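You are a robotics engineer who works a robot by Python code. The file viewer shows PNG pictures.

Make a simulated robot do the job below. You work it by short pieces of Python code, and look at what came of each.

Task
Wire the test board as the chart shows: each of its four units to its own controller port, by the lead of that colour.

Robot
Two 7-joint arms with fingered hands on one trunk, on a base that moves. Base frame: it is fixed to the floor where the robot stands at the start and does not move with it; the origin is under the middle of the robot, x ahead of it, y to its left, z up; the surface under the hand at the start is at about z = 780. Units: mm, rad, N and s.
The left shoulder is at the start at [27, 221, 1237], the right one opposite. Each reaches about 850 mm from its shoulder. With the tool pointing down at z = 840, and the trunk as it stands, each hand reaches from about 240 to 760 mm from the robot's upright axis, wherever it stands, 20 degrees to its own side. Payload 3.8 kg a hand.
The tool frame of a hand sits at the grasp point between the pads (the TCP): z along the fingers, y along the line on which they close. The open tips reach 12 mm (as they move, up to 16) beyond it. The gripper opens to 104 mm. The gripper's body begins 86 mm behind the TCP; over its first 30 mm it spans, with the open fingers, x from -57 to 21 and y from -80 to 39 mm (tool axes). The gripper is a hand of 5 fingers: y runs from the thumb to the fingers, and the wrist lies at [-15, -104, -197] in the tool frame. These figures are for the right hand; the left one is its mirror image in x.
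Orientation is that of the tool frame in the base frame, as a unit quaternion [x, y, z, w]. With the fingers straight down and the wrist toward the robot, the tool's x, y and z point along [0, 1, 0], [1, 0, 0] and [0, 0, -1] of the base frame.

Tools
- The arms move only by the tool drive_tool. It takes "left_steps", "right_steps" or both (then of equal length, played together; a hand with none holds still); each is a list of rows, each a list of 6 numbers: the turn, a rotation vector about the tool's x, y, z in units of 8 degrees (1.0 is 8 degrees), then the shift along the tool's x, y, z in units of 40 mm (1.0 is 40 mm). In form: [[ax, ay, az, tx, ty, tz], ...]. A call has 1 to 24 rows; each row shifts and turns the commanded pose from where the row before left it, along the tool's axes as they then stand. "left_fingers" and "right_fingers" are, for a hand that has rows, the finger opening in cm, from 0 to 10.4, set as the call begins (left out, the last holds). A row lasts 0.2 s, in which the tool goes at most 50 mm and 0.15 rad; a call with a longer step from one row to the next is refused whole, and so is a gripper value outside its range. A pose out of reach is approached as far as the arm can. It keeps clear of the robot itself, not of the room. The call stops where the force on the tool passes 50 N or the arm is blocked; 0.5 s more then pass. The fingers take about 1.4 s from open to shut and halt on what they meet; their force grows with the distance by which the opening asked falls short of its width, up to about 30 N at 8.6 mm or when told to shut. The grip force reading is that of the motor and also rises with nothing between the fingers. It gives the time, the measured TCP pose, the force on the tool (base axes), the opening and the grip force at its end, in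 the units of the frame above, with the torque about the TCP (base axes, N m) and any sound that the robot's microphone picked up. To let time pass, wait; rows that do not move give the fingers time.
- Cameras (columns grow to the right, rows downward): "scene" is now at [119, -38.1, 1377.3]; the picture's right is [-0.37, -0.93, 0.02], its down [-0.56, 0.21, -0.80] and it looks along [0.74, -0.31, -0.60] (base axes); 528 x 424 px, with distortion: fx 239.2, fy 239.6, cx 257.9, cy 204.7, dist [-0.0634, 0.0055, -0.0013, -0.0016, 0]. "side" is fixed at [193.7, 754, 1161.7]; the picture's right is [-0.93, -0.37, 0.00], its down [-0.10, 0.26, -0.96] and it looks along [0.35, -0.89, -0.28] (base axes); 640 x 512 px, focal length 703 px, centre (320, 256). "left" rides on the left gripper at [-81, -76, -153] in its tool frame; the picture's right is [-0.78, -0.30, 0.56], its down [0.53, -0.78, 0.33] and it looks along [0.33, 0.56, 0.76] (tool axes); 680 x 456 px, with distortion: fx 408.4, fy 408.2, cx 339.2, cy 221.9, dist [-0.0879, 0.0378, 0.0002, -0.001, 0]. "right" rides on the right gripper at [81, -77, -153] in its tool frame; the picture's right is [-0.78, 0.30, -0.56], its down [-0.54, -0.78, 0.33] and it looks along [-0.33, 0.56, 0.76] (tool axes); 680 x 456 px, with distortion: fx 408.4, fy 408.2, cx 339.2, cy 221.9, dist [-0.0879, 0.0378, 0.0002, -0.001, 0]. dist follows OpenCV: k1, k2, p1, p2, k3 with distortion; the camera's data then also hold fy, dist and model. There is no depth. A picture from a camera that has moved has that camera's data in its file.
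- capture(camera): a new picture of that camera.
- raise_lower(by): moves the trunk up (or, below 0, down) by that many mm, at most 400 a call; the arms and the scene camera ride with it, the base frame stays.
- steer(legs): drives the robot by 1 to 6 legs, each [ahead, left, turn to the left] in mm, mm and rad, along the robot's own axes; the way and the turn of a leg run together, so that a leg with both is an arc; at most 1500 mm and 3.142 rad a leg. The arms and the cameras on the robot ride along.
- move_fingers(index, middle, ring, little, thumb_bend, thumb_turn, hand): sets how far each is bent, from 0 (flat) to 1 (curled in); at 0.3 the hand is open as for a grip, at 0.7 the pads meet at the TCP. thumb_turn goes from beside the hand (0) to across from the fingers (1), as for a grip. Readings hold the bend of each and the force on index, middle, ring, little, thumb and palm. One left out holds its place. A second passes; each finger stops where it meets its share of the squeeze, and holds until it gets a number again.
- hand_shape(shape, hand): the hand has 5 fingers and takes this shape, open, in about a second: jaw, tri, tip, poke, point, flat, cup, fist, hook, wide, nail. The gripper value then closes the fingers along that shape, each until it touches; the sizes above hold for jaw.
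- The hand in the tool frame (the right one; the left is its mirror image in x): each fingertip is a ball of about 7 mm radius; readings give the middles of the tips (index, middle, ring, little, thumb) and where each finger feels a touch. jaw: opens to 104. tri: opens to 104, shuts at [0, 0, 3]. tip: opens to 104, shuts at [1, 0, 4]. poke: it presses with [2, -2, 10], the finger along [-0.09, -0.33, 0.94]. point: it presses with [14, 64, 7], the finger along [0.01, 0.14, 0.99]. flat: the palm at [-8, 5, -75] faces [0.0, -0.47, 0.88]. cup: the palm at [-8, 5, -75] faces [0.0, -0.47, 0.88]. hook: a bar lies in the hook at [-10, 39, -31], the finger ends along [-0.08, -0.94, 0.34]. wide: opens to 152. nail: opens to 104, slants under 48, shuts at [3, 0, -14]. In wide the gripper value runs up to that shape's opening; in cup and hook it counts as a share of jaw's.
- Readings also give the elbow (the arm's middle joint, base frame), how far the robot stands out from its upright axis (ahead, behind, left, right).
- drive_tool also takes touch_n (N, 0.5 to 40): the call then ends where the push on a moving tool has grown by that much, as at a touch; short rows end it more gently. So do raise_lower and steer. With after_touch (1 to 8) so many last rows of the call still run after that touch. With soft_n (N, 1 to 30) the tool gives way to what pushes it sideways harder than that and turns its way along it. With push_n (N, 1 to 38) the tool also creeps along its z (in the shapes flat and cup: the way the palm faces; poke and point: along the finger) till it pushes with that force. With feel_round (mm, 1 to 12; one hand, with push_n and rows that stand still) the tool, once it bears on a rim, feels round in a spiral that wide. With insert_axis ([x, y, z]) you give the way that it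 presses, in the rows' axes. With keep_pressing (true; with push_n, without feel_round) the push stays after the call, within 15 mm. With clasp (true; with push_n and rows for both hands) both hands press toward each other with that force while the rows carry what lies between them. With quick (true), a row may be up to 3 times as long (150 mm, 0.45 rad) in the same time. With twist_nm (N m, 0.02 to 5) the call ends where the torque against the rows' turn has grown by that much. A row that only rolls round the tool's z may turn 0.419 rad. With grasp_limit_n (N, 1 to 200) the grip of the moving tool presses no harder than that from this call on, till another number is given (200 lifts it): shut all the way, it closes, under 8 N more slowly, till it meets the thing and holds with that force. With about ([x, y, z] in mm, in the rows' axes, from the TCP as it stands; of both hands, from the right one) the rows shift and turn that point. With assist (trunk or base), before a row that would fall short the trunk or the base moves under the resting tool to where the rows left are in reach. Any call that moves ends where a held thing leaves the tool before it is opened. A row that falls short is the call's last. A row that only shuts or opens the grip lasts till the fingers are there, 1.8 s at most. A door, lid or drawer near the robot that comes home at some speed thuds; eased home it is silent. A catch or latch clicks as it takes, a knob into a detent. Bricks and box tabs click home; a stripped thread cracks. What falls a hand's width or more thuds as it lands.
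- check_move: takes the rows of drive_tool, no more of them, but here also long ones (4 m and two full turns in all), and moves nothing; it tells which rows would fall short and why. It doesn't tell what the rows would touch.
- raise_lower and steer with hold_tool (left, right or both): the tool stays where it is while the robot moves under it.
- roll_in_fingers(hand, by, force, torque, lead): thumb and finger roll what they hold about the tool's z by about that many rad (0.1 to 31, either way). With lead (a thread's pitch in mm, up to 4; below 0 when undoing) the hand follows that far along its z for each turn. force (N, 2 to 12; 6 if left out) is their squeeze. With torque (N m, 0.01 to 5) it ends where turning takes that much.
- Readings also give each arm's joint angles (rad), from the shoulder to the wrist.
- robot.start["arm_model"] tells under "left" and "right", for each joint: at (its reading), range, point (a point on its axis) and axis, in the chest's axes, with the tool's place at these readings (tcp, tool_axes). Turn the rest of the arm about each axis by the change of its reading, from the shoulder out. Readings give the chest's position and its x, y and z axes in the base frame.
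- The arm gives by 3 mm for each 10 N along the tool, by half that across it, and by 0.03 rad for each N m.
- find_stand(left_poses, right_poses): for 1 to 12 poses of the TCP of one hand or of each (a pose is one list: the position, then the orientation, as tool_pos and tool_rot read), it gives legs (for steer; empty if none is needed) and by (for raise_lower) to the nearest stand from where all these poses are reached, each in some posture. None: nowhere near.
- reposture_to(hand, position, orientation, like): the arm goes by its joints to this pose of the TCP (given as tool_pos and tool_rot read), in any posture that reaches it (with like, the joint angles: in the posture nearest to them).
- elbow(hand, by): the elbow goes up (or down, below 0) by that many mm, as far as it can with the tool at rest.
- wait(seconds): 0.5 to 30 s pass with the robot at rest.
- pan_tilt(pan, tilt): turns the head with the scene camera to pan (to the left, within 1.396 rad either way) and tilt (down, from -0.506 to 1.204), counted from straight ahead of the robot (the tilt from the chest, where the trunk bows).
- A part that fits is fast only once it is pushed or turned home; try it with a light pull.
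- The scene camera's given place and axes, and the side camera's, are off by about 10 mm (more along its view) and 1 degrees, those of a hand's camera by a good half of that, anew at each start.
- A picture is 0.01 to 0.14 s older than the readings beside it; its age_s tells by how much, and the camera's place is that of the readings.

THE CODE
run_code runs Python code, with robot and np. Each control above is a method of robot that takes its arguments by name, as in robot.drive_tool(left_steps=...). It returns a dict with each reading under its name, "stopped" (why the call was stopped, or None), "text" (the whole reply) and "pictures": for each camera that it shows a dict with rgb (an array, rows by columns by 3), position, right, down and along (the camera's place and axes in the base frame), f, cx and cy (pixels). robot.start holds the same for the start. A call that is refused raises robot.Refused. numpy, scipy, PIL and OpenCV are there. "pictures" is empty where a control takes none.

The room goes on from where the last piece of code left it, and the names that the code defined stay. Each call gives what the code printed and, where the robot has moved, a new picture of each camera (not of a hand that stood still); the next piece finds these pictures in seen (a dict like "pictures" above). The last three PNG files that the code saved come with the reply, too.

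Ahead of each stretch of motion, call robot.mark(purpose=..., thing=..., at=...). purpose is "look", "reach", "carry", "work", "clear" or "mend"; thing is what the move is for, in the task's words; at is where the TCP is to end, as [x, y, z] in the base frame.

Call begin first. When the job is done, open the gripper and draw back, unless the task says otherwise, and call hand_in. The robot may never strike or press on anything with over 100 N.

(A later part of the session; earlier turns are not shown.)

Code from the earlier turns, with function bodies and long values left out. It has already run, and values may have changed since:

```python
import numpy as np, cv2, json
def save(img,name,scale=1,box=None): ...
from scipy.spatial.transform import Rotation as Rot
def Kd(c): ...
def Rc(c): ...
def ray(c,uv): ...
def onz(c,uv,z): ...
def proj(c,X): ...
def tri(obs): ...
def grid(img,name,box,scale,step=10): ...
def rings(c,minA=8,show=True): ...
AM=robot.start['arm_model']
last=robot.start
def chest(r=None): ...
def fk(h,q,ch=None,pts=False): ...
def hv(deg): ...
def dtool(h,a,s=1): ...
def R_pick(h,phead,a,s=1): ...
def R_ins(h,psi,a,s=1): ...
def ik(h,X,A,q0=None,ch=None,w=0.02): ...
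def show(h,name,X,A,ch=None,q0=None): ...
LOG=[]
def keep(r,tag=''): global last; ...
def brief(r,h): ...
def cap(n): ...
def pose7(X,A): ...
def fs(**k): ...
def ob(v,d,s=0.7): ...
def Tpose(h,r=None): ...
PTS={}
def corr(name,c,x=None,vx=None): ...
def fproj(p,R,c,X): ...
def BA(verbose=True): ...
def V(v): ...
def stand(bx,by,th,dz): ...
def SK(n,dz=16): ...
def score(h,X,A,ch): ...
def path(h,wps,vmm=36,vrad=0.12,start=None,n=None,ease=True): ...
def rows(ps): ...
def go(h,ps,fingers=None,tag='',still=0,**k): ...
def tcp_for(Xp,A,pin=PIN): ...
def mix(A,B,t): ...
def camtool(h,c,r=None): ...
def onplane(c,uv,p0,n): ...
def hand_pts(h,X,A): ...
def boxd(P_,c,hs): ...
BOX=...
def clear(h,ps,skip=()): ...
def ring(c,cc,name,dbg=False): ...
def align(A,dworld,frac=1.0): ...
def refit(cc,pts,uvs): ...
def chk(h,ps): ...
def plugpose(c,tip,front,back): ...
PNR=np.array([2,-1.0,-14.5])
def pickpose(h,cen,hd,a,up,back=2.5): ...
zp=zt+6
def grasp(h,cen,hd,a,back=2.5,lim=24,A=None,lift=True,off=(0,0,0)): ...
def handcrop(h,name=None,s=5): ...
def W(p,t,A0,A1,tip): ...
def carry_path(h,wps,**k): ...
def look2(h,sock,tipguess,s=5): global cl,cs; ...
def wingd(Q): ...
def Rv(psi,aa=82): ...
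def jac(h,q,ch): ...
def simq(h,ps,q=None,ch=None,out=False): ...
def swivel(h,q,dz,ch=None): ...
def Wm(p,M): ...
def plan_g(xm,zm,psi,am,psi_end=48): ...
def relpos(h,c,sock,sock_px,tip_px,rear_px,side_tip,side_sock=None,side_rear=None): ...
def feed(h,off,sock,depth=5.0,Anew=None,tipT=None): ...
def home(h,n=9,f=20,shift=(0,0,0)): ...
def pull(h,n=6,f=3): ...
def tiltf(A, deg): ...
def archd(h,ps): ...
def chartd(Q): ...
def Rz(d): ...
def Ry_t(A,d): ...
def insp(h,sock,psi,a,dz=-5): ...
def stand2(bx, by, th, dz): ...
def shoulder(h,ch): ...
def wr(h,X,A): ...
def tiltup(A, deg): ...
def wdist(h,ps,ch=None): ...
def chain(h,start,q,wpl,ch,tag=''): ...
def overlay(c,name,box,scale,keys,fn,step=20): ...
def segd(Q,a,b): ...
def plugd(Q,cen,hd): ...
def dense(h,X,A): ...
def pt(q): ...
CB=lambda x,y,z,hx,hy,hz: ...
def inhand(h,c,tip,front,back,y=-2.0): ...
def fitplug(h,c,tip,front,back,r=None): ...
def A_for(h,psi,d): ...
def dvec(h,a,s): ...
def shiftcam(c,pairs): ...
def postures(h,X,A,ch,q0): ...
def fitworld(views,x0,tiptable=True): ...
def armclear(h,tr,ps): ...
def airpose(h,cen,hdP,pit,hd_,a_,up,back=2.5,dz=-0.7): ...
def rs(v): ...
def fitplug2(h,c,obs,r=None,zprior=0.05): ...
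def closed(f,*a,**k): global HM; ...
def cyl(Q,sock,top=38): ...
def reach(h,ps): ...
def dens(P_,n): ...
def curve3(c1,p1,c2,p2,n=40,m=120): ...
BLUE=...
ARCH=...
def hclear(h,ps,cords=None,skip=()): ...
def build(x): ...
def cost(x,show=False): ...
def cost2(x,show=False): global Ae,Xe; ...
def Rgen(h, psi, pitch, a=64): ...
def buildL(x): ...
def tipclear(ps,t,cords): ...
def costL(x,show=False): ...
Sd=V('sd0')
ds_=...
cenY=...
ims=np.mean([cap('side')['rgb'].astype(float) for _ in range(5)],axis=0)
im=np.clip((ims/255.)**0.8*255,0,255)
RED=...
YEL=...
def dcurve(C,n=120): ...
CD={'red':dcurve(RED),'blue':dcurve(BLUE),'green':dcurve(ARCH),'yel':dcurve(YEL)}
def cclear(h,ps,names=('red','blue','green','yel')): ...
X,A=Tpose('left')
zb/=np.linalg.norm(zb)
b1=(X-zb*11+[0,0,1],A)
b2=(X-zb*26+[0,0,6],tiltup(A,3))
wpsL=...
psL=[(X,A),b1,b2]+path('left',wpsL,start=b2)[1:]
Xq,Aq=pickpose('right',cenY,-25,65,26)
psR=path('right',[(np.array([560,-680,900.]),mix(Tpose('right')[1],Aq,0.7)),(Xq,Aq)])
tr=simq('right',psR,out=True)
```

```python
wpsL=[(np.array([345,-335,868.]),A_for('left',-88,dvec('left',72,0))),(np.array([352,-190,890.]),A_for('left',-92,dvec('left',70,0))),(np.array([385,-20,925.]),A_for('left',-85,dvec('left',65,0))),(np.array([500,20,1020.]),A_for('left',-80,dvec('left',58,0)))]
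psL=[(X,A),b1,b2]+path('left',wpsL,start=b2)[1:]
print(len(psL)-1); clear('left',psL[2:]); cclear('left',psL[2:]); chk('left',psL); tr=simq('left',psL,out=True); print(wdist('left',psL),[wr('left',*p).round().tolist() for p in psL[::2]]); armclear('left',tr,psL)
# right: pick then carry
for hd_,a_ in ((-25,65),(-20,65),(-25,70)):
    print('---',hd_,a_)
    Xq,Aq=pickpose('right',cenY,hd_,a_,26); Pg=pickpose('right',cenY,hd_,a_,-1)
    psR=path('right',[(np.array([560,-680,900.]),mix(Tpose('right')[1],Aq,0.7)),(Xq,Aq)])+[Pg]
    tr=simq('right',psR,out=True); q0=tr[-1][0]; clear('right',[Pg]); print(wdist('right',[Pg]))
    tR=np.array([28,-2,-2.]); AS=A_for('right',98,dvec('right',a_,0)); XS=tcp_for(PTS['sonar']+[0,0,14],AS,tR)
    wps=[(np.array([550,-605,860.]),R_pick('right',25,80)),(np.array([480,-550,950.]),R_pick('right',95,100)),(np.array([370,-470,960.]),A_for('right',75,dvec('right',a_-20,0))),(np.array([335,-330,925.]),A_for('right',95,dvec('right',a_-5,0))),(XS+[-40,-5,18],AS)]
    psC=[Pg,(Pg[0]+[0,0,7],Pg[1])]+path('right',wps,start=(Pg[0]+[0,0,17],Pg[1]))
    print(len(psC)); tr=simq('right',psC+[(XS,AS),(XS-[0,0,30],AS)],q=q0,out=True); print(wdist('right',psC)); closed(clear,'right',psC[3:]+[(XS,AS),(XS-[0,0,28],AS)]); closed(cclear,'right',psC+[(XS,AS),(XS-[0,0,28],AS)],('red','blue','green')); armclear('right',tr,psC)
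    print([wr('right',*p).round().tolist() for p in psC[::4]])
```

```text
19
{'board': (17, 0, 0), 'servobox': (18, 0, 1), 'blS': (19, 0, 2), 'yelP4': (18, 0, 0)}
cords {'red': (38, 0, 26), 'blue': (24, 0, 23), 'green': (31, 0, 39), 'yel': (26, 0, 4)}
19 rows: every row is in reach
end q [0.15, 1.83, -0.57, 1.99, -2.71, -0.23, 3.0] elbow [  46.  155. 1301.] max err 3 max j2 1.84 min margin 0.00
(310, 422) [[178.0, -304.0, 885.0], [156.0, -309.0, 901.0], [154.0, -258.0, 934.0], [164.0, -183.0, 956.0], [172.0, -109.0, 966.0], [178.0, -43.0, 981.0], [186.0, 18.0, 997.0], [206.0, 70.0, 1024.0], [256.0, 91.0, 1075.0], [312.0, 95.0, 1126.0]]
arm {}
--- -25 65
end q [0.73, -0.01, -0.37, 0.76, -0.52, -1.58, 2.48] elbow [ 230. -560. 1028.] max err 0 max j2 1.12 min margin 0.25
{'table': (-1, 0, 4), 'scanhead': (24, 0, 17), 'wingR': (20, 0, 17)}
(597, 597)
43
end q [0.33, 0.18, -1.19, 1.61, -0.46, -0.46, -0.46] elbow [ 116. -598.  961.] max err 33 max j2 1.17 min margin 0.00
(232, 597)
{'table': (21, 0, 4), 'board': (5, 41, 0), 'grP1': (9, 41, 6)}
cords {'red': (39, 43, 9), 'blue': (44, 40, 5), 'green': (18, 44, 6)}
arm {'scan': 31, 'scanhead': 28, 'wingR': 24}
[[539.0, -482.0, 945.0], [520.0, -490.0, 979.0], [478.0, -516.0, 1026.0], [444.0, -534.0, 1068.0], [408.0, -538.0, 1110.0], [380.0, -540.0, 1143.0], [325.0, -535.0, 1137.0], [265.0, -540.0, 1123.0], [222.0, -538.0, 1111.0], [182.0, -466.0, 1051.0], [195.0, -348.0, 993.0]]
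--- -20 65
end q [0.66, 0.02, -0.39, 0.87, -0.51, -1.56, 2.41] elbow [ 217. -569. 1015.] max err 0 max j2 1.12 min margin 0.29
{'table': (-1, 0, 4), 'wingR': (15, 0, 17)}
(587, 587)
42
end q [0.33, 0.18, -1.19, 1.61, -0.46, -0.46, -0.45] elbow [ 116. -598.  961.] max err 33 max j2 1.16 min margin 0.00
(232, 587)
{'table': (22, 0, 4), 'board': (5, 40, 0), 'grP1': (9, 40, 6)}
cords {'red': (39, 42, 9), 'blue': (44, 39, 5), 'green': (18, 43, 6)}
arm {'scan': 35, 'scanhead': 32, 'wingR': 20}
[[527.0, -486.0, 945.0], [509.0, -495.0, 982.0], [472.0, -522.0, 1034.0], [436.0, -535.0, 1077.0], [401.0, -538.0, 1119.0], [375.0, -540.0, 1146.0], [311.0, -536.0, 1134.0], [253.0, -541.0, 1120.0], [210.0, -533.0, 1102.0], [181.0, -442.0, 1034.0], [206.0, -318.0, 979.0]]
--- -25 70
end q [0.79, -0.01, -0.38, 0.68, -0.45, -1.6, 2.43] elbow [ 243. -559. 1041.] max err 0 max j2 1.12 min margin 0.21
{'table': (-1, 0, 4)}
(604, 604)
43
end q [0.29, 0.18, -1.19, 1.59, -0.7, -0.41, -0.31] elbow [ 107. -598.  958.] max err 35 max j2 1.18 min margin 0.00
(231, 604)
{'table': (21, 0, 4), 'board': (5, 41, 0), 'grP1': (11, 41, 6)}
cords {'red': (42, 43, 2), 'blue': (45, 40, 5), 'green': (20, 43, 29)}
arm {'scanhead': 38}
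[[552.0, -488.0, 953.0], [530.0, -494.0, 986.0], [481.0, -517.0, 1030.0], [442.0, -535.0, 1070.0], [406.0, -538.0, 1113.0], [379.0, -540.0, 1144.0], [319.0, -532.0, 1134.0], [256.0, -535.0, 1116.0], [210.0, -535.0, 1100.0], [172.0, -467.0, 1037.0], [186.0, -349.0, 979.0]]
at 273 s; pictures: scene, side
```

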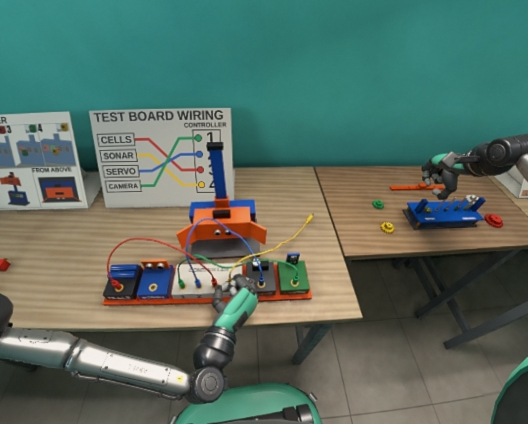

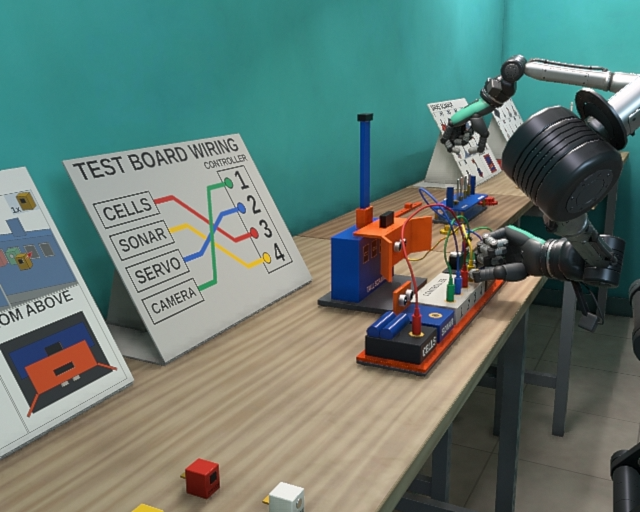

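```python
for t,r_ in LOG:
    if 195<r_['time_s']<225:
        for h in ('right','left'):
            X_=np.array(r_[h+'_tool_pos']); A_=Rot.from_quat(r_[h+'_tool_rot']).as_matrix()
            if h=='left' and t!='raise': continue
            print(t,h,X_.round(),'z',A_[:,2].round(2).tolist(),'y',A_[:,1].round(2).tolist(),'wr',wr(h,X_,A_).round(),'d %.0f'%np.linalg.norm(wr(h,X_,A_)-shoulder(h,chest())),r_[h+'_joint angles'],r_[h+'_elbow'])
print(AM['right']['range'],AM['left']['range'])
```

```text
clear L right [ 573. -635.  956.] z [0.46, -0.08, -0.88] y [-0.17, -0.99, 0.0] wr [ 487. -513. 1122.] d 478 [0.977, 0.475, -0.908, 1.354, 0.14, -1.857, 2.36] [210.7, -683.7, 1090.6]
steer right [ 616. -634.  956.] z [0.46, -0.08, -0.88] y [-0.17, -0.99, 0.0] wr [ 530. -513. 1123.] d 520 [0.977, 0.476, -0.906, 1.354, 0.14, -1.857, 2.36] [251.9, -686.8, 1087.8]
lower right [ 617. -634.  862.] z [0.46, -0.08, -0.88] y [-0.17, -0.99, -0.0] wr [ 531. -515. 1030.] d 549 [0.747, 0.176, -0.353, 1.506, -0.457, -1.868, 1.96] [240.7, -612.6, 917.1]
pre blueF right [ 630. -634.  798.] z [0.18, -0.11, -0.98] y [-0.5, -0.86, 0.0] wr [ 634. -516.  987.] d 660 [1.103, -0.012, -0.236, 0.698, -0.461, -1.883, 2.206] [309.9, -565.3, 993.9]
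down right [ 632. -634.  777.] z [0.18, -0.11, -0.98] y [-0.5, -0.87, 0.0] wr [ 635. -515.  966.] d 670 [1.119, -0.026, -0.234, 0.606, -0.459, -1.812, 2.238] [311.4, -560.3, 996.0]
shut right [ 632. -634.  778.] z [0.18, -0.11, -0.98] y [-0.5, -0.87, 0.0] wr [ 635. -515.  967.] d 669 [1.119, -0.026, -0.234, 0.607, -0.459, -1.813, 2.236] [311.4, -560.3, 996.0]
ease right [ 632. -634.  776.] z [0.18, -0.11, -0.98] y [-0.5, -0.87, 0.0] wr [ 635. -515.  965.] d 669 [1.117, -0.026, -0.234, 0.602, -0.461, -1.808, 2.239] [311.4, -560.3, 996.0]
press right [ 632. -634.  776.] z [0.18, -0.11, -0.98] y [-0.5, -0.87, 0.0] wr [ 635. -515.  965.] d 670 [1.119, -0.026, -0.234, 0.599, -0.461, -1.806, 2.241] [308.6, -557.9, 997.2]
press right [ 632. -633.  774.] z [0.14, -0.16, -0.98] y [-0.5, -0.87, 0.07] wr [ 643. -503.  956.] d 682 [1.267, -0.079, -0.251, 0.295, -0.48, -1.728, 2.304] [327.5, -543.5, 1037.6]
shut right [ 632. -631.  774.] z [0.14, -0.16, -0.98] y [-0.5, -0.87, 0.07] wr [ 643. -502.  956.] d 682 [1.265, -0.079, -0.251, 0.298, -0.48, -1.731, 2.306] [327.5, -543.5, 1037.6]
lift blueF right [ 555. -610.  856.] z [0.07, 0.05, -1.0] y [0.57, -0.82, 0.0] wr [ 469. -542. 1050.] d 482 [0.623, 0.384, -0.375, 1.833, -0.084, -1.868, 1.225] [203.6, -673.3, 908.8]
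raise right [ 555. -610.  950.] z [0.08, 0.05, -1.0] y [0.57, -0.82, 0.0] wr [ 467. -543. 1145.] d 451 [0.513, 0.093, -0.159, 1.71, -0.384, -1.744, 0.979] [180.1, -594.0, 991.9]
raise left [ 525. -100. 1019.] z [0.11, -0.4, -0.91] y [0.96, 0.29, -0.01] wr [ 399.  -37. 1192.] d 387 [0.384, 0.77, -0.138, 1.997, 0.768, -1.342, 0.862] [123.5, 68.0, 1051.0]
carry blueF right [ 363. -387.  943.] z [0.96, 0.2, -0.21] y [-0.19, 0.98, 0.08] wr [ 197. -529.  990.] d 305 [-0.213, 0.874, -0.656, 2.313, -0.621, -0.096, -0.309] [-4.8, -787.7, 1041.4]
carry blueF right [ 394. -284.  864.] z [0.94, 0.3, -0.16] y [-0.3, 0.96, 0.02] wr [ 241. -441.  908.] d 417 [0.061, 0.511, -0.918, 1.859, -0.726, 0.01, -0.422] [47.7, -697.3, 973.3]
feed right [ 395. -281.  847.] z [0.94, 0.3, -0.16] y [-0.3, 0.95, 0.02] wr [ 243. -438.  890.] d 432 [0.023, 0.459, -0.878, 1.798, -0.747, 0.07, -0.452] [38.4, -682.3, 969.3]
[[-1.15192, 2.96706], [-0.40143, 2.56563], [-2.56563, 2.56563], [0.03491, 2.51327], [-2.86234, 2.86234], [-2.00713, 2.00713], [-3.00197, 3.00197]] [[-1.15192, 2.96706], [-0.40143, 2.56563], [-2.56563, 2.56563], [0.03491, 2.51327], [-2.86234, 2.86234], [-2.00713, 2.00713], [-3.00197, 3.00197]]
at 273 s; pictures: none, as the robot has not moved
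```

```python
X,A=Tpose('left')
for (p1,p2,p3,a3,Xe) in ((-80,-70,-55,55,(470,60,1000)),(-80,-65,-45,50,(450,80,1000)),(-80,-60,-35,50,(450,100,990))):
    wpsL=[(np.array([352,-335,868.]),A_for('left',p1,dvec('left',72,0))),(np.array([358,-190,885.]),A_for('left',p2,dvec('left',68,0))),(np.array([385,-20,915.]),A_for('left',(p2+p3)/2,dvec('left',60,0))),(np.array(Xe,float),A_for('left',p3,dvec('left',a3,0)))]
    psL=[(X,A),b1,b2]+path('left',wpsL,start=b2)[1:]
    print('---',len(psL)-1); clear('left',psL[2:]); cclear('left',psL[2:]); tr=simq('left',psL,out=True); print(wdist('left',psL),[wr('left',*p).round().tolist() for p in psL[::3]],[round(t[0][5],2) for t in tr[::2]])
    Q,r_=dense('left',*psL[-1]); o=Sd['position']; v=PTS['sonar']+[0,0,20]-o; v/=np.linalg.norm(v)
    el=tr[-1][1]; w=wr('left',*psL[-1]); Q=np.vstack([Q,[el*(1-t)+w*t for t in np.linspace(0,1,6)]]); r_=np.r_[r_,[55]*6]
    print('sight clearance',(np.linalg.norm(np.cross(Q-o,v),axis=1)-r_).min().round())
```

```text
--- 18
{'board': (17, 0, 0), 'servobox': (18, 0, 1), 'blS': (19, 0, 2), 'yelP4': (18, 0, 0)}
cords {'red': (33, 3, 20), 'blue': (24, 0, 23), 'green': (27, 3, 9), 'yel': (24, 1, 0)}
end q [1.14, 1.78, -1.51, 2.18, 0.19, -0.29, 0.18] elbow [   0.  160. 1256.] max err 0 max j2 1.83 min margin 0.13
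(287, 422) [[178.0, -304.0, 885.0], [153.0, -291.0, 921.0], [153.0, -204.0, 961.0], [160.0, -122.0, 982.0], [180.0, -34.0, 1011.0], [227.0, 32.0, 1065.0], [285.0, 58.0, 1125.0]] [np.float64(-1.42), np.float64(-1.39), np.float64(-1.31), np.float64(-1.25), np.float64(-1.08), np.float64(-0.8), np.float64(-0.51), np.float64(-0.34), np.float64(-0.29)]
sight clearance 104.0
--- 18
{'board': (17, 0, 0), 'servobox': (18, 0, 1), 'blS': (19, 0, 2), 'yelP4': (18, 0, 0)}
cords {'red': (29, 10, 1), 'blue': (24, 0, 23), 'green': (26, 3, 9), 'yel': (24, 1, 0)}
end q [1.3, 1.82, -1.62, 2.23, 0.38, -0.45, 0.11] elbow [ -15.  159. 1252.] max err 0 max j2 1.84 min margin 0.12
(283, 422) [[178.0, -304.0, 885.0], [153.0, -291.0, 921.0], [151.0, -214.0, 961.0], [158.0, -141.0, 982.0], [180.0, -57.0, 1012.0], [224.0, 14.0, 1070.0], [277.0, 54.0, 1138.0]] [np.float64(-1.42), np.float64(-1.39), np.float64(-1.35), np.float64(-1.33), np.float64(-1.22), np.float64(-0.98), np.float64(-0.72), np.float64(-0.51), np.float64(-0.45)]
sight clearance 96.0
--- 18
{'board': (17, 0, 0), 'servobox': (18, 0, 1), 'blS': (19, 0, 2), 'yelP4': (18, 0, 0)}
cords {'red': (25, 10, 23), 'blue': (24, 0, 23), 'green': (25, 3, 9), 'yel': (24, 1, 0)}
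end q [1.47, 1.77, -1.79, 2.22, 0.27, -0.63, 0.27] elbow [  -5.  160. 1238.] max err 0 max j2 1.78 min margin 0.10
(280, 422) [[178.0, -304.0, 885.0], [153.0, -290.0, 922.0], [149.0, -223.0, 961.0], [158.0, -158.0, 983.0], [184.0, -77.0, 1014.0], [230.0, -4.0, 1068.0], [284.0, 44.0, 1128.0]] [np.float64(-1.42), np.float64(-1.39), np.float64(-1.39), np.float64(-1.42), np.float64(-1.34), np.float64(-1.14), np.float64(-0.91), np.float64(-0.71), np.float64(-0.63)]
sight clearance 86.0
at 273 s; pictures: none, as the robot has not moved
```

```python
X,A=Tpose('left')
wpsL=[(np.array([352,-335,868.]),A_for('left',-84,dvec('left',72,0))),(np.array([358,-190,882.]),A_for('left',-78,dvec('left',69,0))),(np.array([388,-10,912.]),A_for('left',-68,dvec('left',62,0))),(np.array([475,60,995.]),A_for('left',-55,dvec('left',55,0)))]
psL=[(X,A)]*4+[b1,b2]+path('left',wpsL,start=b2)[1:]
hdP,aP=-22,68
Xq,Aq=pickpose('right',cenY,hdP,aP,26)
XR,AR=Tpose('right')
psR=[(XR,AR)]*5+path('right',[(np.array([560,-680,900.]),mix(AR,Aq,0.7)),(Xq,Aq)],n=19)
psL=psL+[psL[-1]]*(len(psR)-len(psL))
print(len(psL),len(psR),wdist('left',psL),wdist('right',psR+[pickpose('right',cenY,hdP,aP,-1)]))
clear('right',psR+[pickpose('right',cenY,hdP,aP,-1)]); cclear('left',psL[5:])
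rl,rr=rows(psL),rows(psR)
ck=robot.check_move(left_steps=rl,right_steps=rr)['text'].split('\n')[0]; print(ck)
if 'every row is in reach' in ck and len(rl)==len(rr)<=24:
    robot.mark(purpose='clear',thing='yellow lead plug in port 4',at=[float(v) for v in b2[0]])
    r=keep(robot.drive_tool(left_steps=rl[:5],left_fingers=1.8),'release P4'); print(r['stopped'],r['left_ft_force'],r['left_finger forces'],r['left_gripper_width'],Tpose('left')[0]-b2[0])
    if not r['stopped'] and max(r['left_finger forces'])<1 and np.linalg.norm(r['left_ft_force'])<3:
        robot.mark(purpose='reach',thing='free plug of the yellow lead',at=[float(v) for v in Xq])
        r=keep(robot.drive_tool(left_steps=rl[5:],right_steps=rr[5:],right_fingers=2.5),'to yellowF')
        print(r['stopped'],Tpose('left')[0]-psL[-1][0],Tpose('right')[0]-Xq,r['left_ft_force'],r['right_ft_force'],r['left_joint angles'],r['right_joint angles'],r['left_elbow'],r['right_elbow'])
        cr=handcrop('right','a.png',6)
```

```text
25 25 (300, 422) (431, 595)
{'table': (-1, 25, 4)}
cords {'red': (34, 3, 0), 'blue': (24, 0, 23), 'green': (29, 3, 9), 'yel': (25, 1, 0)}
every row is in reach
None [0.5, -0.2, -0.1] [0.1, 0.1, 0.0, 0.0, 0.1, 0.1] 18.2 [1.5 0.2 1.1]
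None [ 1.1 -0.1  0.2] [-1.5  2.4 -0.4] [-0.3, -0.2, 0.5] [0.2, -1.1, 0.1] [0.887, 1.756, -1.279, 2.157, 0.08, -0.29, 0.312] [0.698, 0.019, -0.37, 0.913, -0.489, -1.669, 2.347] [14.1, 160.0, 1266.1] [226.8, -566.3, 1022.9]
at 279 s; pictures: scene, right, left, side, a.png
```

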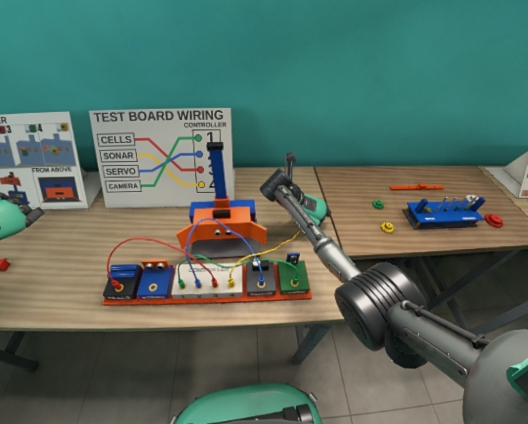

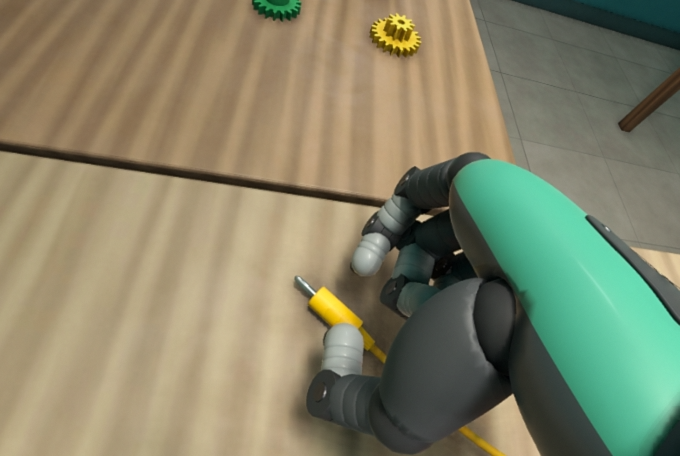

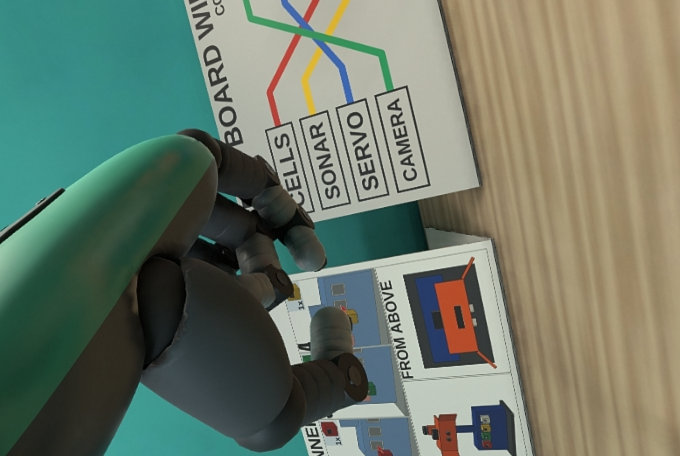

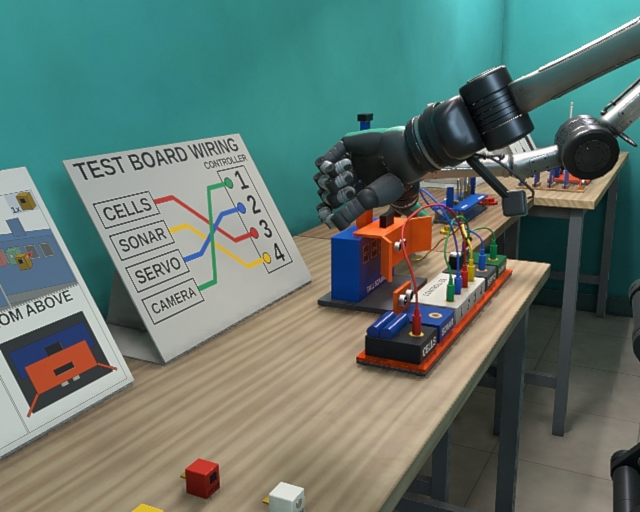

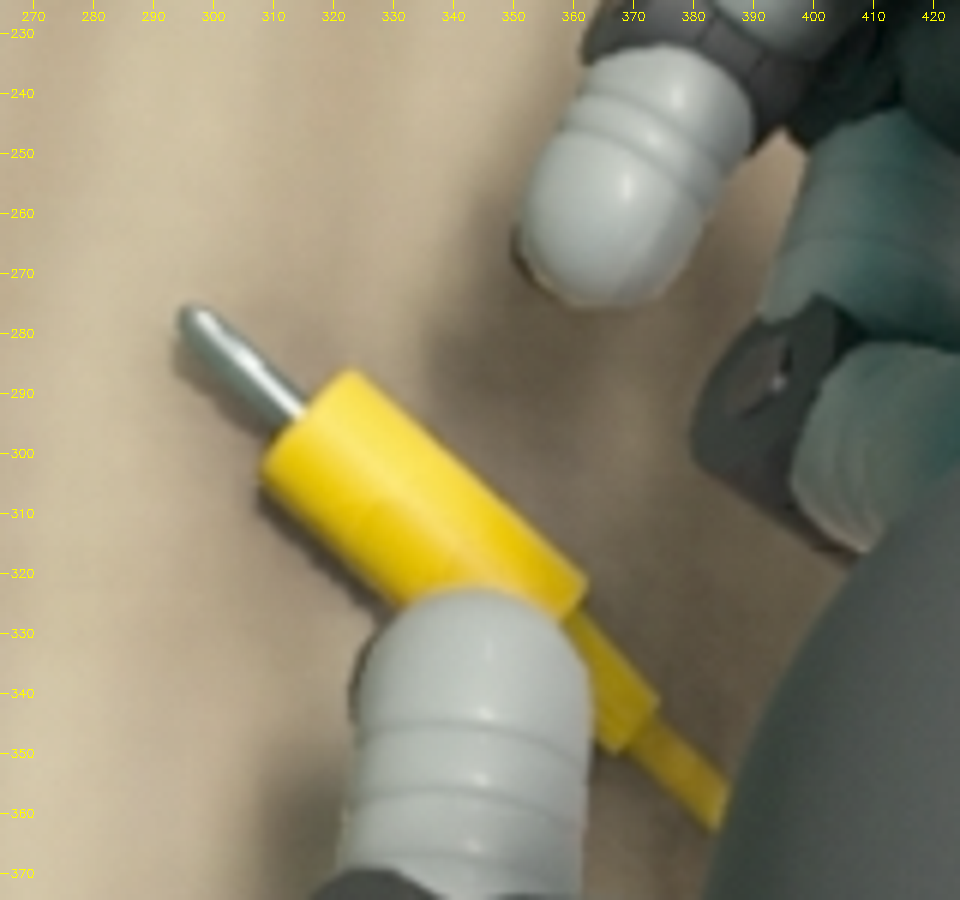

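```python
cc=corr('right',cr)
cen2,hd2,pit2=fitworld([(cc,[(26.8,(294.5,276)),(12.7,(315.5,294.5)),(-12.7,(354.5,328.5)),(-23.3,(370.3,345.5))])],[*cenY,-44,0])
print(cen2,hd2,pit2,[onz(cc,u,zp).round(1) for u in ((294.5,276),(315.5,294.5),(354.5,328.5),(370.3,345.5))])
X,A=Tpose('right'); print([ (X+A@np.array(last['right_fingertips'][i])).round(1) for i in range(5)], last['right_gripper_width'],PNR)
print('pred px tips',[proj(cc,X+A@np.array(last['right_fingertips'][i]))[0].round(1) for i in (0,4)])
Pg=pickpose('right',cen2,hdP,aP,0); print(Pg[0]-X)
print([(Pg[0]+Pg[1]@np.array(last['right_fingertips'][i])-cen2).round(1) for i in range(5)])
for i in (0,4):
    d=Pg[0]+Pg[1]@np.array(last['right_fingertips'][i])-cen2; print('along %.1f across %.1f'%(d@hv(hd2),d@hv(hd2+90)))
```

```text
[ 582.  -616.3  788.6  -48.1    9.8] res [ 0.4 -0.1 -0.5 -0.3 -0.7  0.9  0.7 -0.6 -0. ]
[ 582.  -616.3  788.6] -48.052384261789804 9.796433326803147 [array([ 600.3, -634.9,  786.5]), array([ 590.2, -625.5,  786.5]), array([ 572. , -608.7,  786.5]), array([ 565. , -600.5,  786.5])]
[array([ 571.3, -631. ,  814.1]), array([ 556.4, -602.5,  839.7]), array([ 542.5, -591.7,  840.8]), array([ 529.9, -586.2,  843.1]), array([ 584. , -594.8,  813.3])] 24.4 [  2.   -1.  -14.5]
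pred px tips [array([368. , 261.5]), array([346.1, 344. ])]
[  2.2  -3.  -25.6]
[array([ -8.6, -17.7,  -0.1]), array([-23.5,  10.9,  25.5]), array([-37.4,  21.8,  26.6]), array([-50. ,  27.2,  28.8]), array([ 4.2, 18.6, -0.9])]
along 7.4 across -18.2
along -11.0 across 15.5
at 279 s; pictures: none, as the robot has not moved
```

```python
hdP=-24
robot.mark(purpose='reach',thing='free plug of the yellow lead',at=[float(v) for v in pickpose('right',cen2,hdP,aP,0)[0]])
r=grasp('right',cen2,hdP,aP,back=2.5,lim=22)
print(r['right_joint angles'])
cr=handcrop('right','a.png',6)
```

```text
down t 280.4 stopped: None | pos [ 583.7 -618.   776.6] err [ 1.1 -0.3  1. ] rot err deg 0.15 F [1.7, -0.6, -0.1] w 24.4 grip 0.0
["right joints allow a turn about the tool's z of: [0.349, -2.618]", 'stops so far: 3']
press F [-0.3, -0.5, 4.0] [1.5, 0.0, 0.0, 0.1, 2.4, 0.0] tips [array([ 573.7, -633.9,  788.7]), array([ 587.6, -597.7,  789.1])] [[-2.7, 18.3, -8.5], None, None, None, [-1.6, -21.7, -8.0]]
shut None w 7.1 [15.3, 0.0, 0.0, 0.1, 15.1, 0.0] [-0.7, 1.1, 2.1] [3.4, 8.0, -13.7] [1.8, -11.8, -15.9] [[4.6, 3.8, -13.5], None, None, None, [2.5, -7.0, -14.5]]
[0.752, -0.012, -0.36, 0.731, -0.496, -1.583, 2.426]
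at 283 s; pictures: scene, right, side, a.png
```

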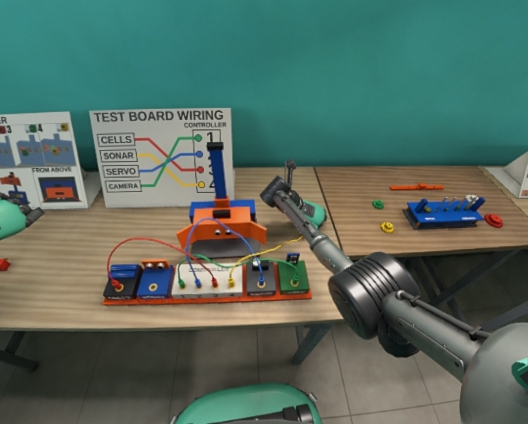

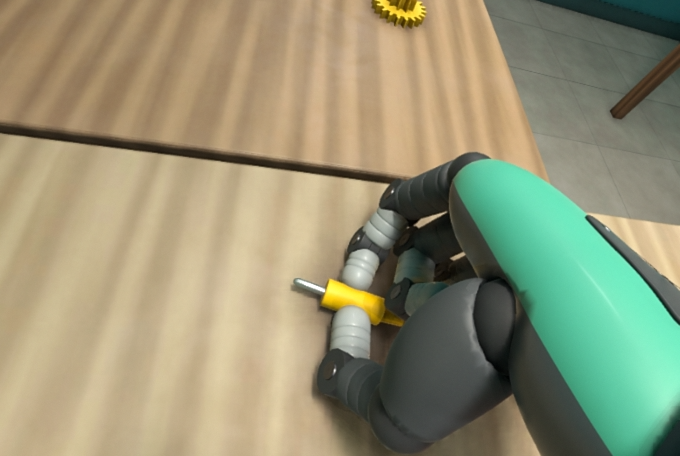

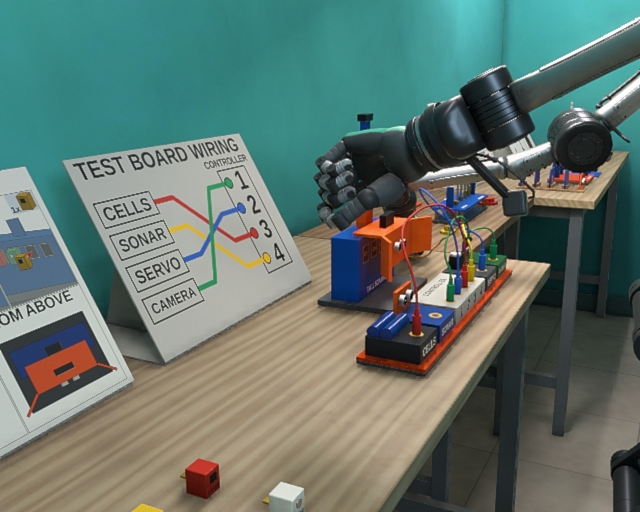

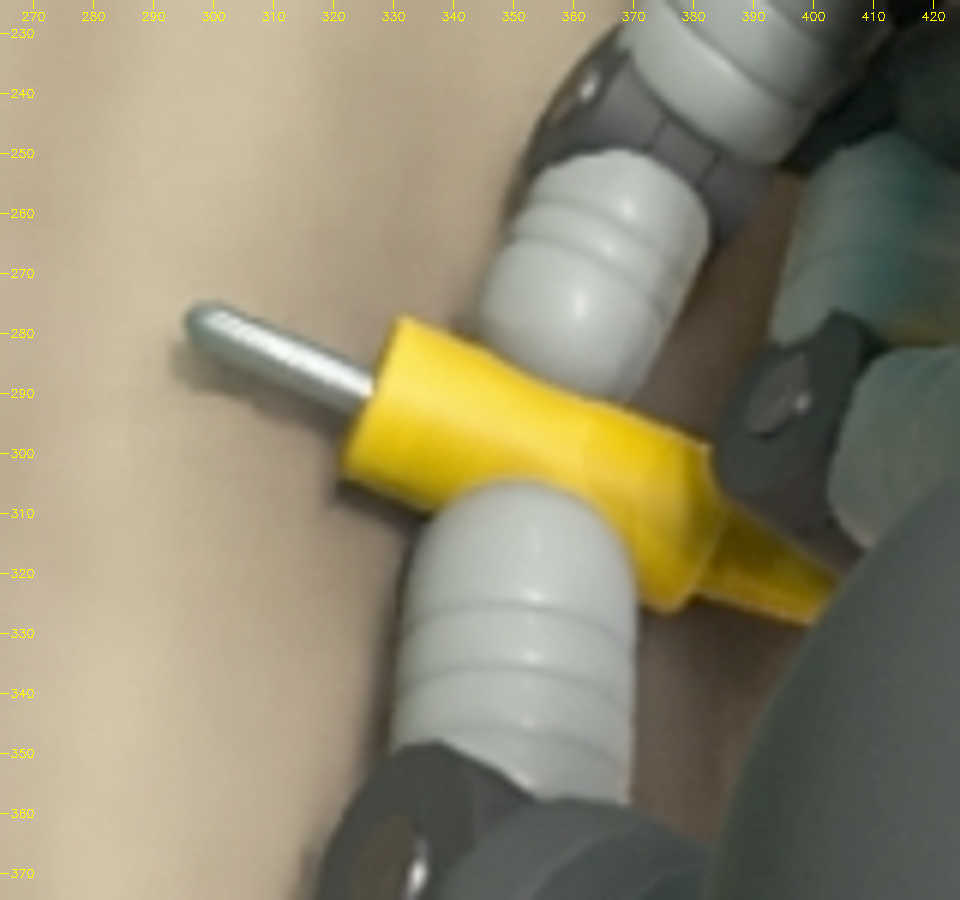

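```python
for t,r_ in LOG:
    if t=='shut' and r_.get('right_touch') and r_['right_finger forces'][0]>3: print(r_['time_s'],r_['right_gripper_width'],r_['right_finger forces'],r_['right_fingertips'][0],r_['right_fingertips'][4],r_['right_touch'])
tR,dR=fitplug2('right',cr,[(0,(295.5,277)),(14.1,(326.5,290.5)),(39.6,(379.5,312.5))],zprior=0.5)
cc=corr('right',cr); c3,h3,p3=fitworld([(cc,[(26.8,(295.5,277)),(12.7,(326.5,290.5)),(-12.7,(379.5,312.5))])],[*cen2,-24,0])
X,A=Tpose('right'); d3=np.array([np.cos(np.radians(h3))*np.cos(np.radians(p3)),np.sin(np.radians(h3))*np.cos(np.radians(p3)),-np.sin(np.radians(p3))]); print('world fit in tool: tip',A.T@(c3+26.8*d3-X),'d',A.T@d3, 'a',np.degrees(np.arccos((A.T@d3)[2])))
```

```text
49.6 6.2 [21.8, 0.1, 0.1, 0.0, 20.3, 0.1] [2.7, 7.9, -14.1] [3.2, -12.6, -15.3] [[4.0, 4.5, -11.2], None, None, None, [4.6, -6.2, -12.1]]
73.0 7.2 [12.5, 0.0, 0.0, 0.0, 10.6, 0.0] [4.7, 8.7, -13.3] [3.5, -13.0, -15.3] [[2.1, 5.7, -13.6], None, None, None, [3.6, -6.5, -15.0]]
95.2 5.3 [12.7, 0.0, 0.1, 0.0, 13.4, 0.0] [4.6, 8.1, -13.8] [2.4, -12.9, -15.3] [[4.9, 3.8, -12.8], None, None, None, [4.2, -7.5, -11.9]]
139.1 6.4 [20.6, 0.0, 0.0, 0.1, 18.3, 0.1] [3.9, 8.3, -14.1] [2.9, -13.2, -16.0] [[4.0, 4.6, -9.9], None, None, None, [3.6, -8.1, -11.8]]
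204.5 4.7 [17.9, 0.0, 0.0, 0.1, 18.8, 0.0] [3.9, 7.7, -13.3] [3.5, -13.2, -15.2] [[1.8, 2.9, -8.1], None, None, None, [0.6, -7.7, -8.2]]
210.7 5.7 [19.4, 0.0, 0.1, 0.0, 19.1, 0.0] [3.3, 9.7, -13.5] [3.0, -11.7, -15.7] [[4.4, 5.1, -11.5], None, None, None, [3.0, -6.1, -11.0]]
283.0 7.1 [15.3, 0.0, 0.0, 0.1, 15.1, 0.0] [3.4, 8.0, -13.7] [1.8, -11.8, -15.9] [[4.6, 3.8, -13.5], None, None, None, [2.5, -7.0, -14.5]]
tip [ 30.9  -4.  -11.1] a 82.0 skew -4.9 axis at pinch [ 0.1  0.3 -0.2] from tip 28.7 res [-0.1  0.1  0.1  0.  -0.2  0.4  0.6 -1.1]
[ 582.4 -616.5  789.5  -18.5  -14.1] res [-0.2  0.1  0.2 -0.1 -0.1  0.1 -0. ]
world fit in tool: tip [ 31.3  -4.4 -11.9] d [ 1.  -0.1  0.1] a 82.31316301465151
at 283 s; pictures: none, as the robot has not moved
```

```python
tR=np.array([31,-3.5,-10.]); dR=dvec('right',80,-4)
for psi in (80,88,95,102):
    AS=A_for('right',psi,dR); XS=tcp_for(PTS['sonar']+[0,0,16],AS,tR); zb=AS[:,2]*[1,1,0]
    pp=[(XS,AS),(XS-[0,0,33],AS),(XS-[0,0,28]-zb*25,AS)]
    print(psi,XS.round(),[wr('right',*p).round().tolist() for p in pp]); clear('right',pp); cclear('right',pp,('red','blue','green'))
AS=A_for('right',96,dR); XS=tcp_for(PTS['sonar']+[0,0,16],AS,tR)
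X,A=Tpose('right')
wps=[(np.array([555,-608,855.]),R_pick('right',25,82)),(np.array([492,-548,945.]),R_pick('right',95,100)),(np.array([415,-465,962.]),A_for('right',62,dvec('right',55,0))),(np.array([358,-385,945.]),A_for('right',98,dvec('right',76,0))),(np.array([350,-270,925.]),A_for('right',100,dvec('right',79,-3))),(XS+[-22,-12,25],AS),(XS,AS)]
psC=carry_path('right',wps)
print(len(psC)-1); tr=simq('right',psC,out=True); closed(clear,'right',psC[4:]); closed(cclear,'right',psC,('red','blue','green')); armclear('right',tr,psC)
S_=shoulder('right',chest())
print([(i,wr('right',*p).round().tolist(),round(np.linalg.norm(wr('right',*p)-S_))) for i,p in enumerate(psC) if i%3==0])
print('tip clearance',tipclear(psC[6:-1],tR,np.vstack([CD['red'],CD['blue'],CD['green']])))
print('cord span',[round(np.linalg.norm(p[0]+p[1]@(tR-50*dR)-PTS['p4']-[0,0,36])) for p in psC[::3]])
chk('right',psC)
```

```text
80 [ 410. -178.  864.] [[203.0, -250.0, 906.0], [203.0, -250.0, 873.0], [179.0, -246.0, 878.0]]
{'board': (0, 1, 5), 'batt': (20, 1, 1), 'redC': (17, 1, 2), 'grP1': (14, 1, 5)}
cords {'red': (24, 0, 2), 'blue': (55, 0, 5), 'green': (21, 0, 5)}
88 [ 410. -176.  864.] [[215.0, -276.0, 906.0], [215.0, -276.0, 873.0], [191.0, -276.0, 878.0]]
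{'board': (0, 1, 5), 'batt': (24, 1, 1), 'redC': (24, 1, 2), 'grP1': (13, 1, 5)}
cords {'red': (31, 0, 2), 'blue': (52, 0, 28), 'green': (19, 0, 5)}
95 [ 410. -174.  864.] [[229.0, -298.0, 906.0], [229.0, -298.0, 873.0], [204.0, -300.0, 878.0]]
{'board': (0, 1, 5), 'grP1': (12, 1, 6)}
cords {'red': (36, 0, 23), 'blue': (48, 0, 6), 'green': (17, 0, 28)}
102 [ 410. -172.  864.] [[245.0, -317.0, 906.0], [245.0, -317.0, 873.0], [221.0, -322.0, 878.0]]
{'board': (0, 1, 5), 'grP1': (6, 1, 6)}
cords {'red': (41, 0, 22), 'blue': (43, 0, 6), 'green': (13, 0, 29)}
45
end q [0.3, 0.19, -1.24, 1.59, -1.21, -0.44, 0.13] elbow [ 107. -601.  959.] max err 0 max j2 1.08 min margin 0.04
{'grP1': (12, 41, 6)}
cords {'red': (38, 45, 2), 'blue': (24, 31, 2), 'green': (19, 45, 29)}
arm {'scan': 39, 'scanhead': 36, 'wingR': 34}
[(0, [545.0, -488.0, 951.0], 600), (3, [539.0, -491.0, 973.0], 584), (6, [506.0, -506.0, 1004.0], 539), (9, [479.0, -525.0, 1037.0], 499), (12, [452.0, -535.0, 1066.0], 462), (15, [424.0, -537.0, 1097.0], 425), (18, [401.0, -538.0, 1125.0], 394), (21, [380.0, -534.0, 1141.0], 370), (24, [332.0, -510.0, 1129.0], 332), (27, [287.0, -496.0, 1113.0], 300), (30, [245.0, -487.0, 1095.0], 277), (33, [207.0, -499.0, 1065.0], 262), (36, [184.0, -515.0, 1024.0], 274), (39, [182.0, -459.0, 989.0], 316), (42, [188.0, -356.0, 955.0], 393), (45, [231.0, -300.0, 906.0], 477)]
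tip clearance 20.9579514050439
cord span [317, 313, 307, 303, 297, 286, 272, 255, 232, 207, 181, 155, 130, 115, 157, 186]
45 rows: every row is in reach
at 283 s; pictures: scene, side
```

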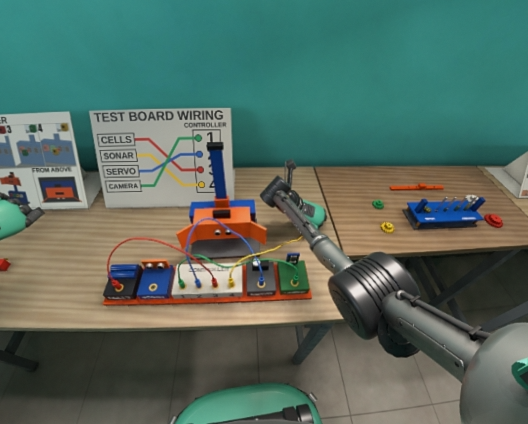

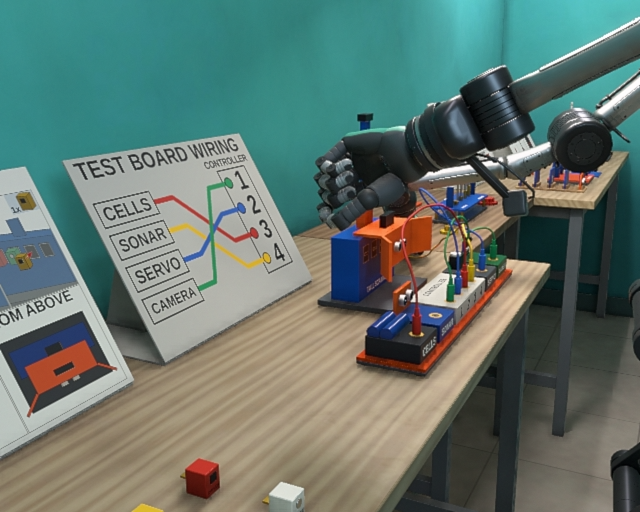

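```python
AS=A_for('right',90,dR); XS=tcp_for(PTS['sonar']+[0,0,16],AS,tR)
wps=[(np.array([555,-608,855.]),R_pick('right',25,82)),(np.array([495,-550,935.]),R_pick('right',95,102)),(np.array([425,-475,950.]),A_for('right',72,dvec('right',68,0))),(np.array([358,-380,940.]),A_for('right',100,dvec('right',81,-2))),(np.array([352,-270,922.]),A_for('right',98,dvec('right',80,-3))),(XS+[-24,-10,25],A_for('right',92,dR)),(XS,AS)]
psC=carry_path('right',wps)
print(len(psC)-1); tr=simq('right',psC,out=True); closed(clear,'right',psC[4:]); closed(cclear,'right',psC,('red','blue','green')); armclear('right',tr,psC)
print(wdist('right',psC),min(wr('right',*p)[0] for p in psC),'tip clearance',tipclear(psC[6:-1],tR,np.vstack([CD['red'],CD['blue'],CD['green']])))
if chk('right',psC):
    robot.mark(purpose='carry',thing='free plug of the yellow lead to SONAR',at=[float(v) for v in XS])
    r=go('right',psC[:25],None,'carry yellowF')
    print(r['right_finger forces'],r['right_joint angles'],r['right_touch'])
    cr=handcrop('right','a.png',5)
```

```text
45
end q [0.29, 0.14, -1.26, 1.56, -1.23, -0.57, 0.14] elbow [ 103. -587.  957.] max err 0 max j2 1.10 min margin 0.13
{'grP1': (18, 41, 6)}
cords {'red': (33, 45, 2), 'blue': (15, 33, 2), 'green': (23, 45, 29)}
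arm {'scan': 39, 'scanhead': 36, 'wingR': 34}
(287, 600) 176.39853785384565 tip clearance 20.6994110351651
45 rows: every row is in reach
carry yellowF t 288.5 stopped: None | pos [ 476.7 -532.3  940.8] err [-1.   0.3 -0.9] rot err deg 0.23 F [-0.5, -0.2, -0.7] w 5.5 grip 10.2
["right joints allow a turn about the tool's z of: [1.92, -4.014]", 'stops so far: 3']
[7.6, 0.0, 0.0, 0.1, 7.6, 0.1] [0.436, 0.759, -0.717, 2.19, 0.106, -1.377, 0.394] [[5.6, 4.0, -12.2], None, None, None, [3.5, -6.5, -14.1]]
at 289 s; pictures: scene, right, side, a.png
```

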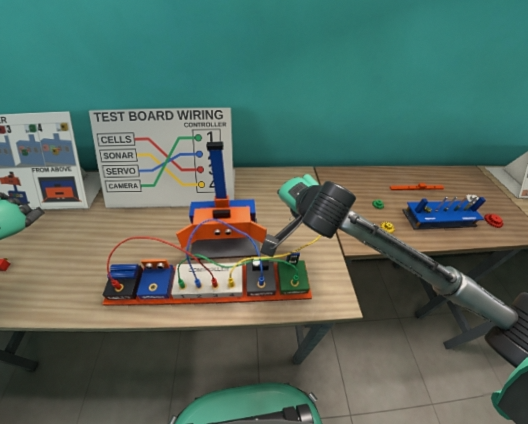

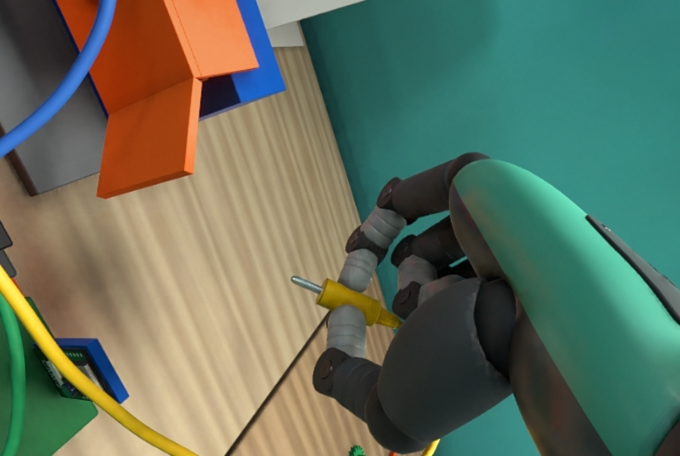

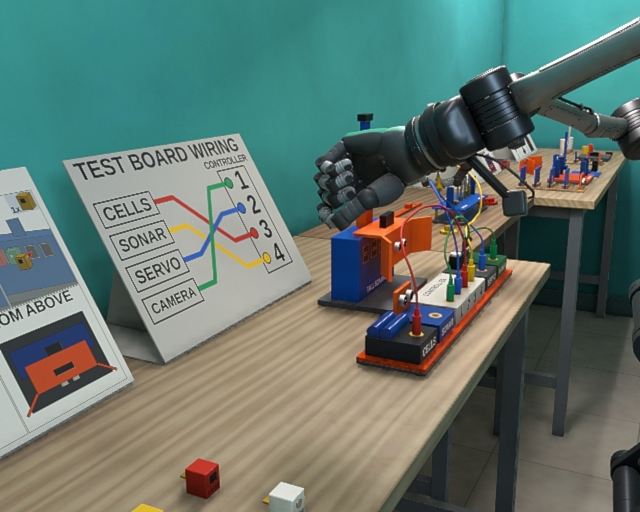

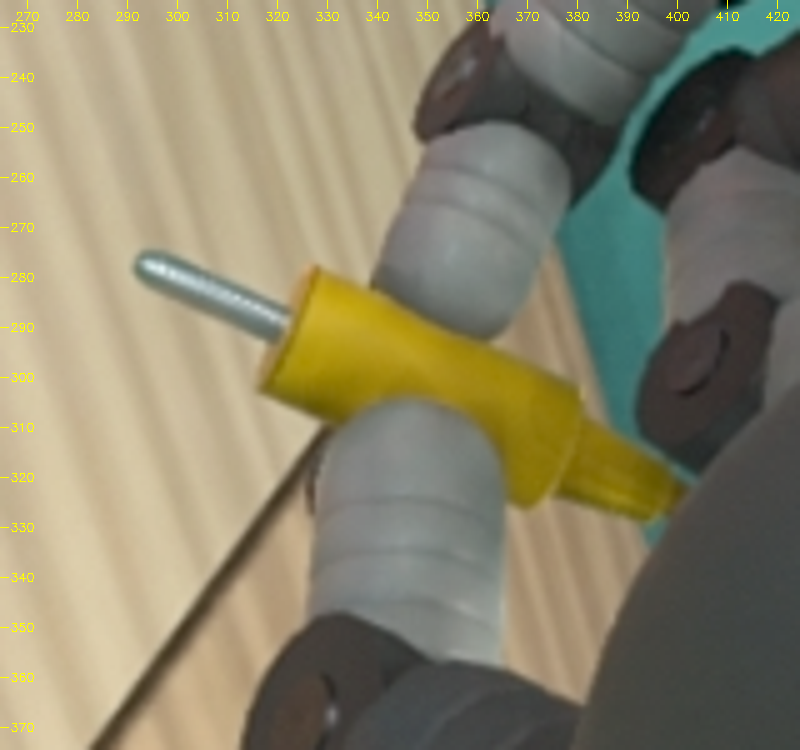

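```python
csn=cap('scene'); grid(csn['rgb'],'a.png',(200,170,360,300),7,10)
cc=corr('right',cr)
print([ (p[0]+p[1]@np.array([81,-77,-153.])).round().tolist() for p in psC[24:38:1]])
cs_=corr('scene',csn)
for u in ((60,350),(120,415),(190,452)):
    o,v=ray(cc,u); print(u,[(np.round(o+v*s).tolist(),proj(cs_,o+v*s)[0].round().tolist()) for s in (80,110,140,170)])
tR2,dR2=fitplug2('right',cr,[(0,(291.5,276.5)),(14.1,(322,290.3)),(39.6,(375.5,314))],zprior=0.5)
```

```text
[[341.0, -437.0, 1032.0], [324.0, -439.0, 1020.0], [309.0, -443.0, 1008.0], [295.0, -449.0, 996.0], [282.0, -456.0, 984.0], [271.0, -463.0, 973.0], [261.0, -471.0, 962.0], [252.0, -479.0, 951.0], [244.0, -487.0, 941.0], [238.0, -495.0, 932.0], [229.0, -501.0, 922.0], [217.0, -501.0, 911.0], [208.0, -496.0, 899.0], [206.0, -488.0, 887.0]]
(60, 350) [([373.0, -460.0, 957.0], [278.0, 250.0]), ([382.0, -470.0, 931.0], [281.0, 252.0]), ([392.0, -480.0, 904.0], [283.0, 255.0]), ([402.0, -489.0, 878.0], [285.0, 257.0])]
(120, 415) [([372.0, -473.0, 963.0], [285.0, 248.0]), ([381.0, -487.0, 939.0], [290.0, 250.0]), ([391.0, -502.0, 915.0], [294.0, 251.0]), ([400.0, -517.0, 890.0], [298.0, 253.0])]
(190, 452) [([374.0, -483.0, 971.0], [290.0, 244.0]), ([384.0, -501.0, 950.0], [297.0, 245.0]), ([394.0, -520.0, 929.0], [302.0, 246.0]), ([404.0, -538.0, 907.0], [308.0, 246.0])]
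tip [ 30.9  -4.3 -10. ] a 81.4 skew -3.4 axis at pinch [-0.1  0.2  0.9] from tip 27.5 res [-0.3 -0.1  0.4  0.2 -0.2  0.2  0.4 -0.5]
at 289 s; pictures: a.png
```

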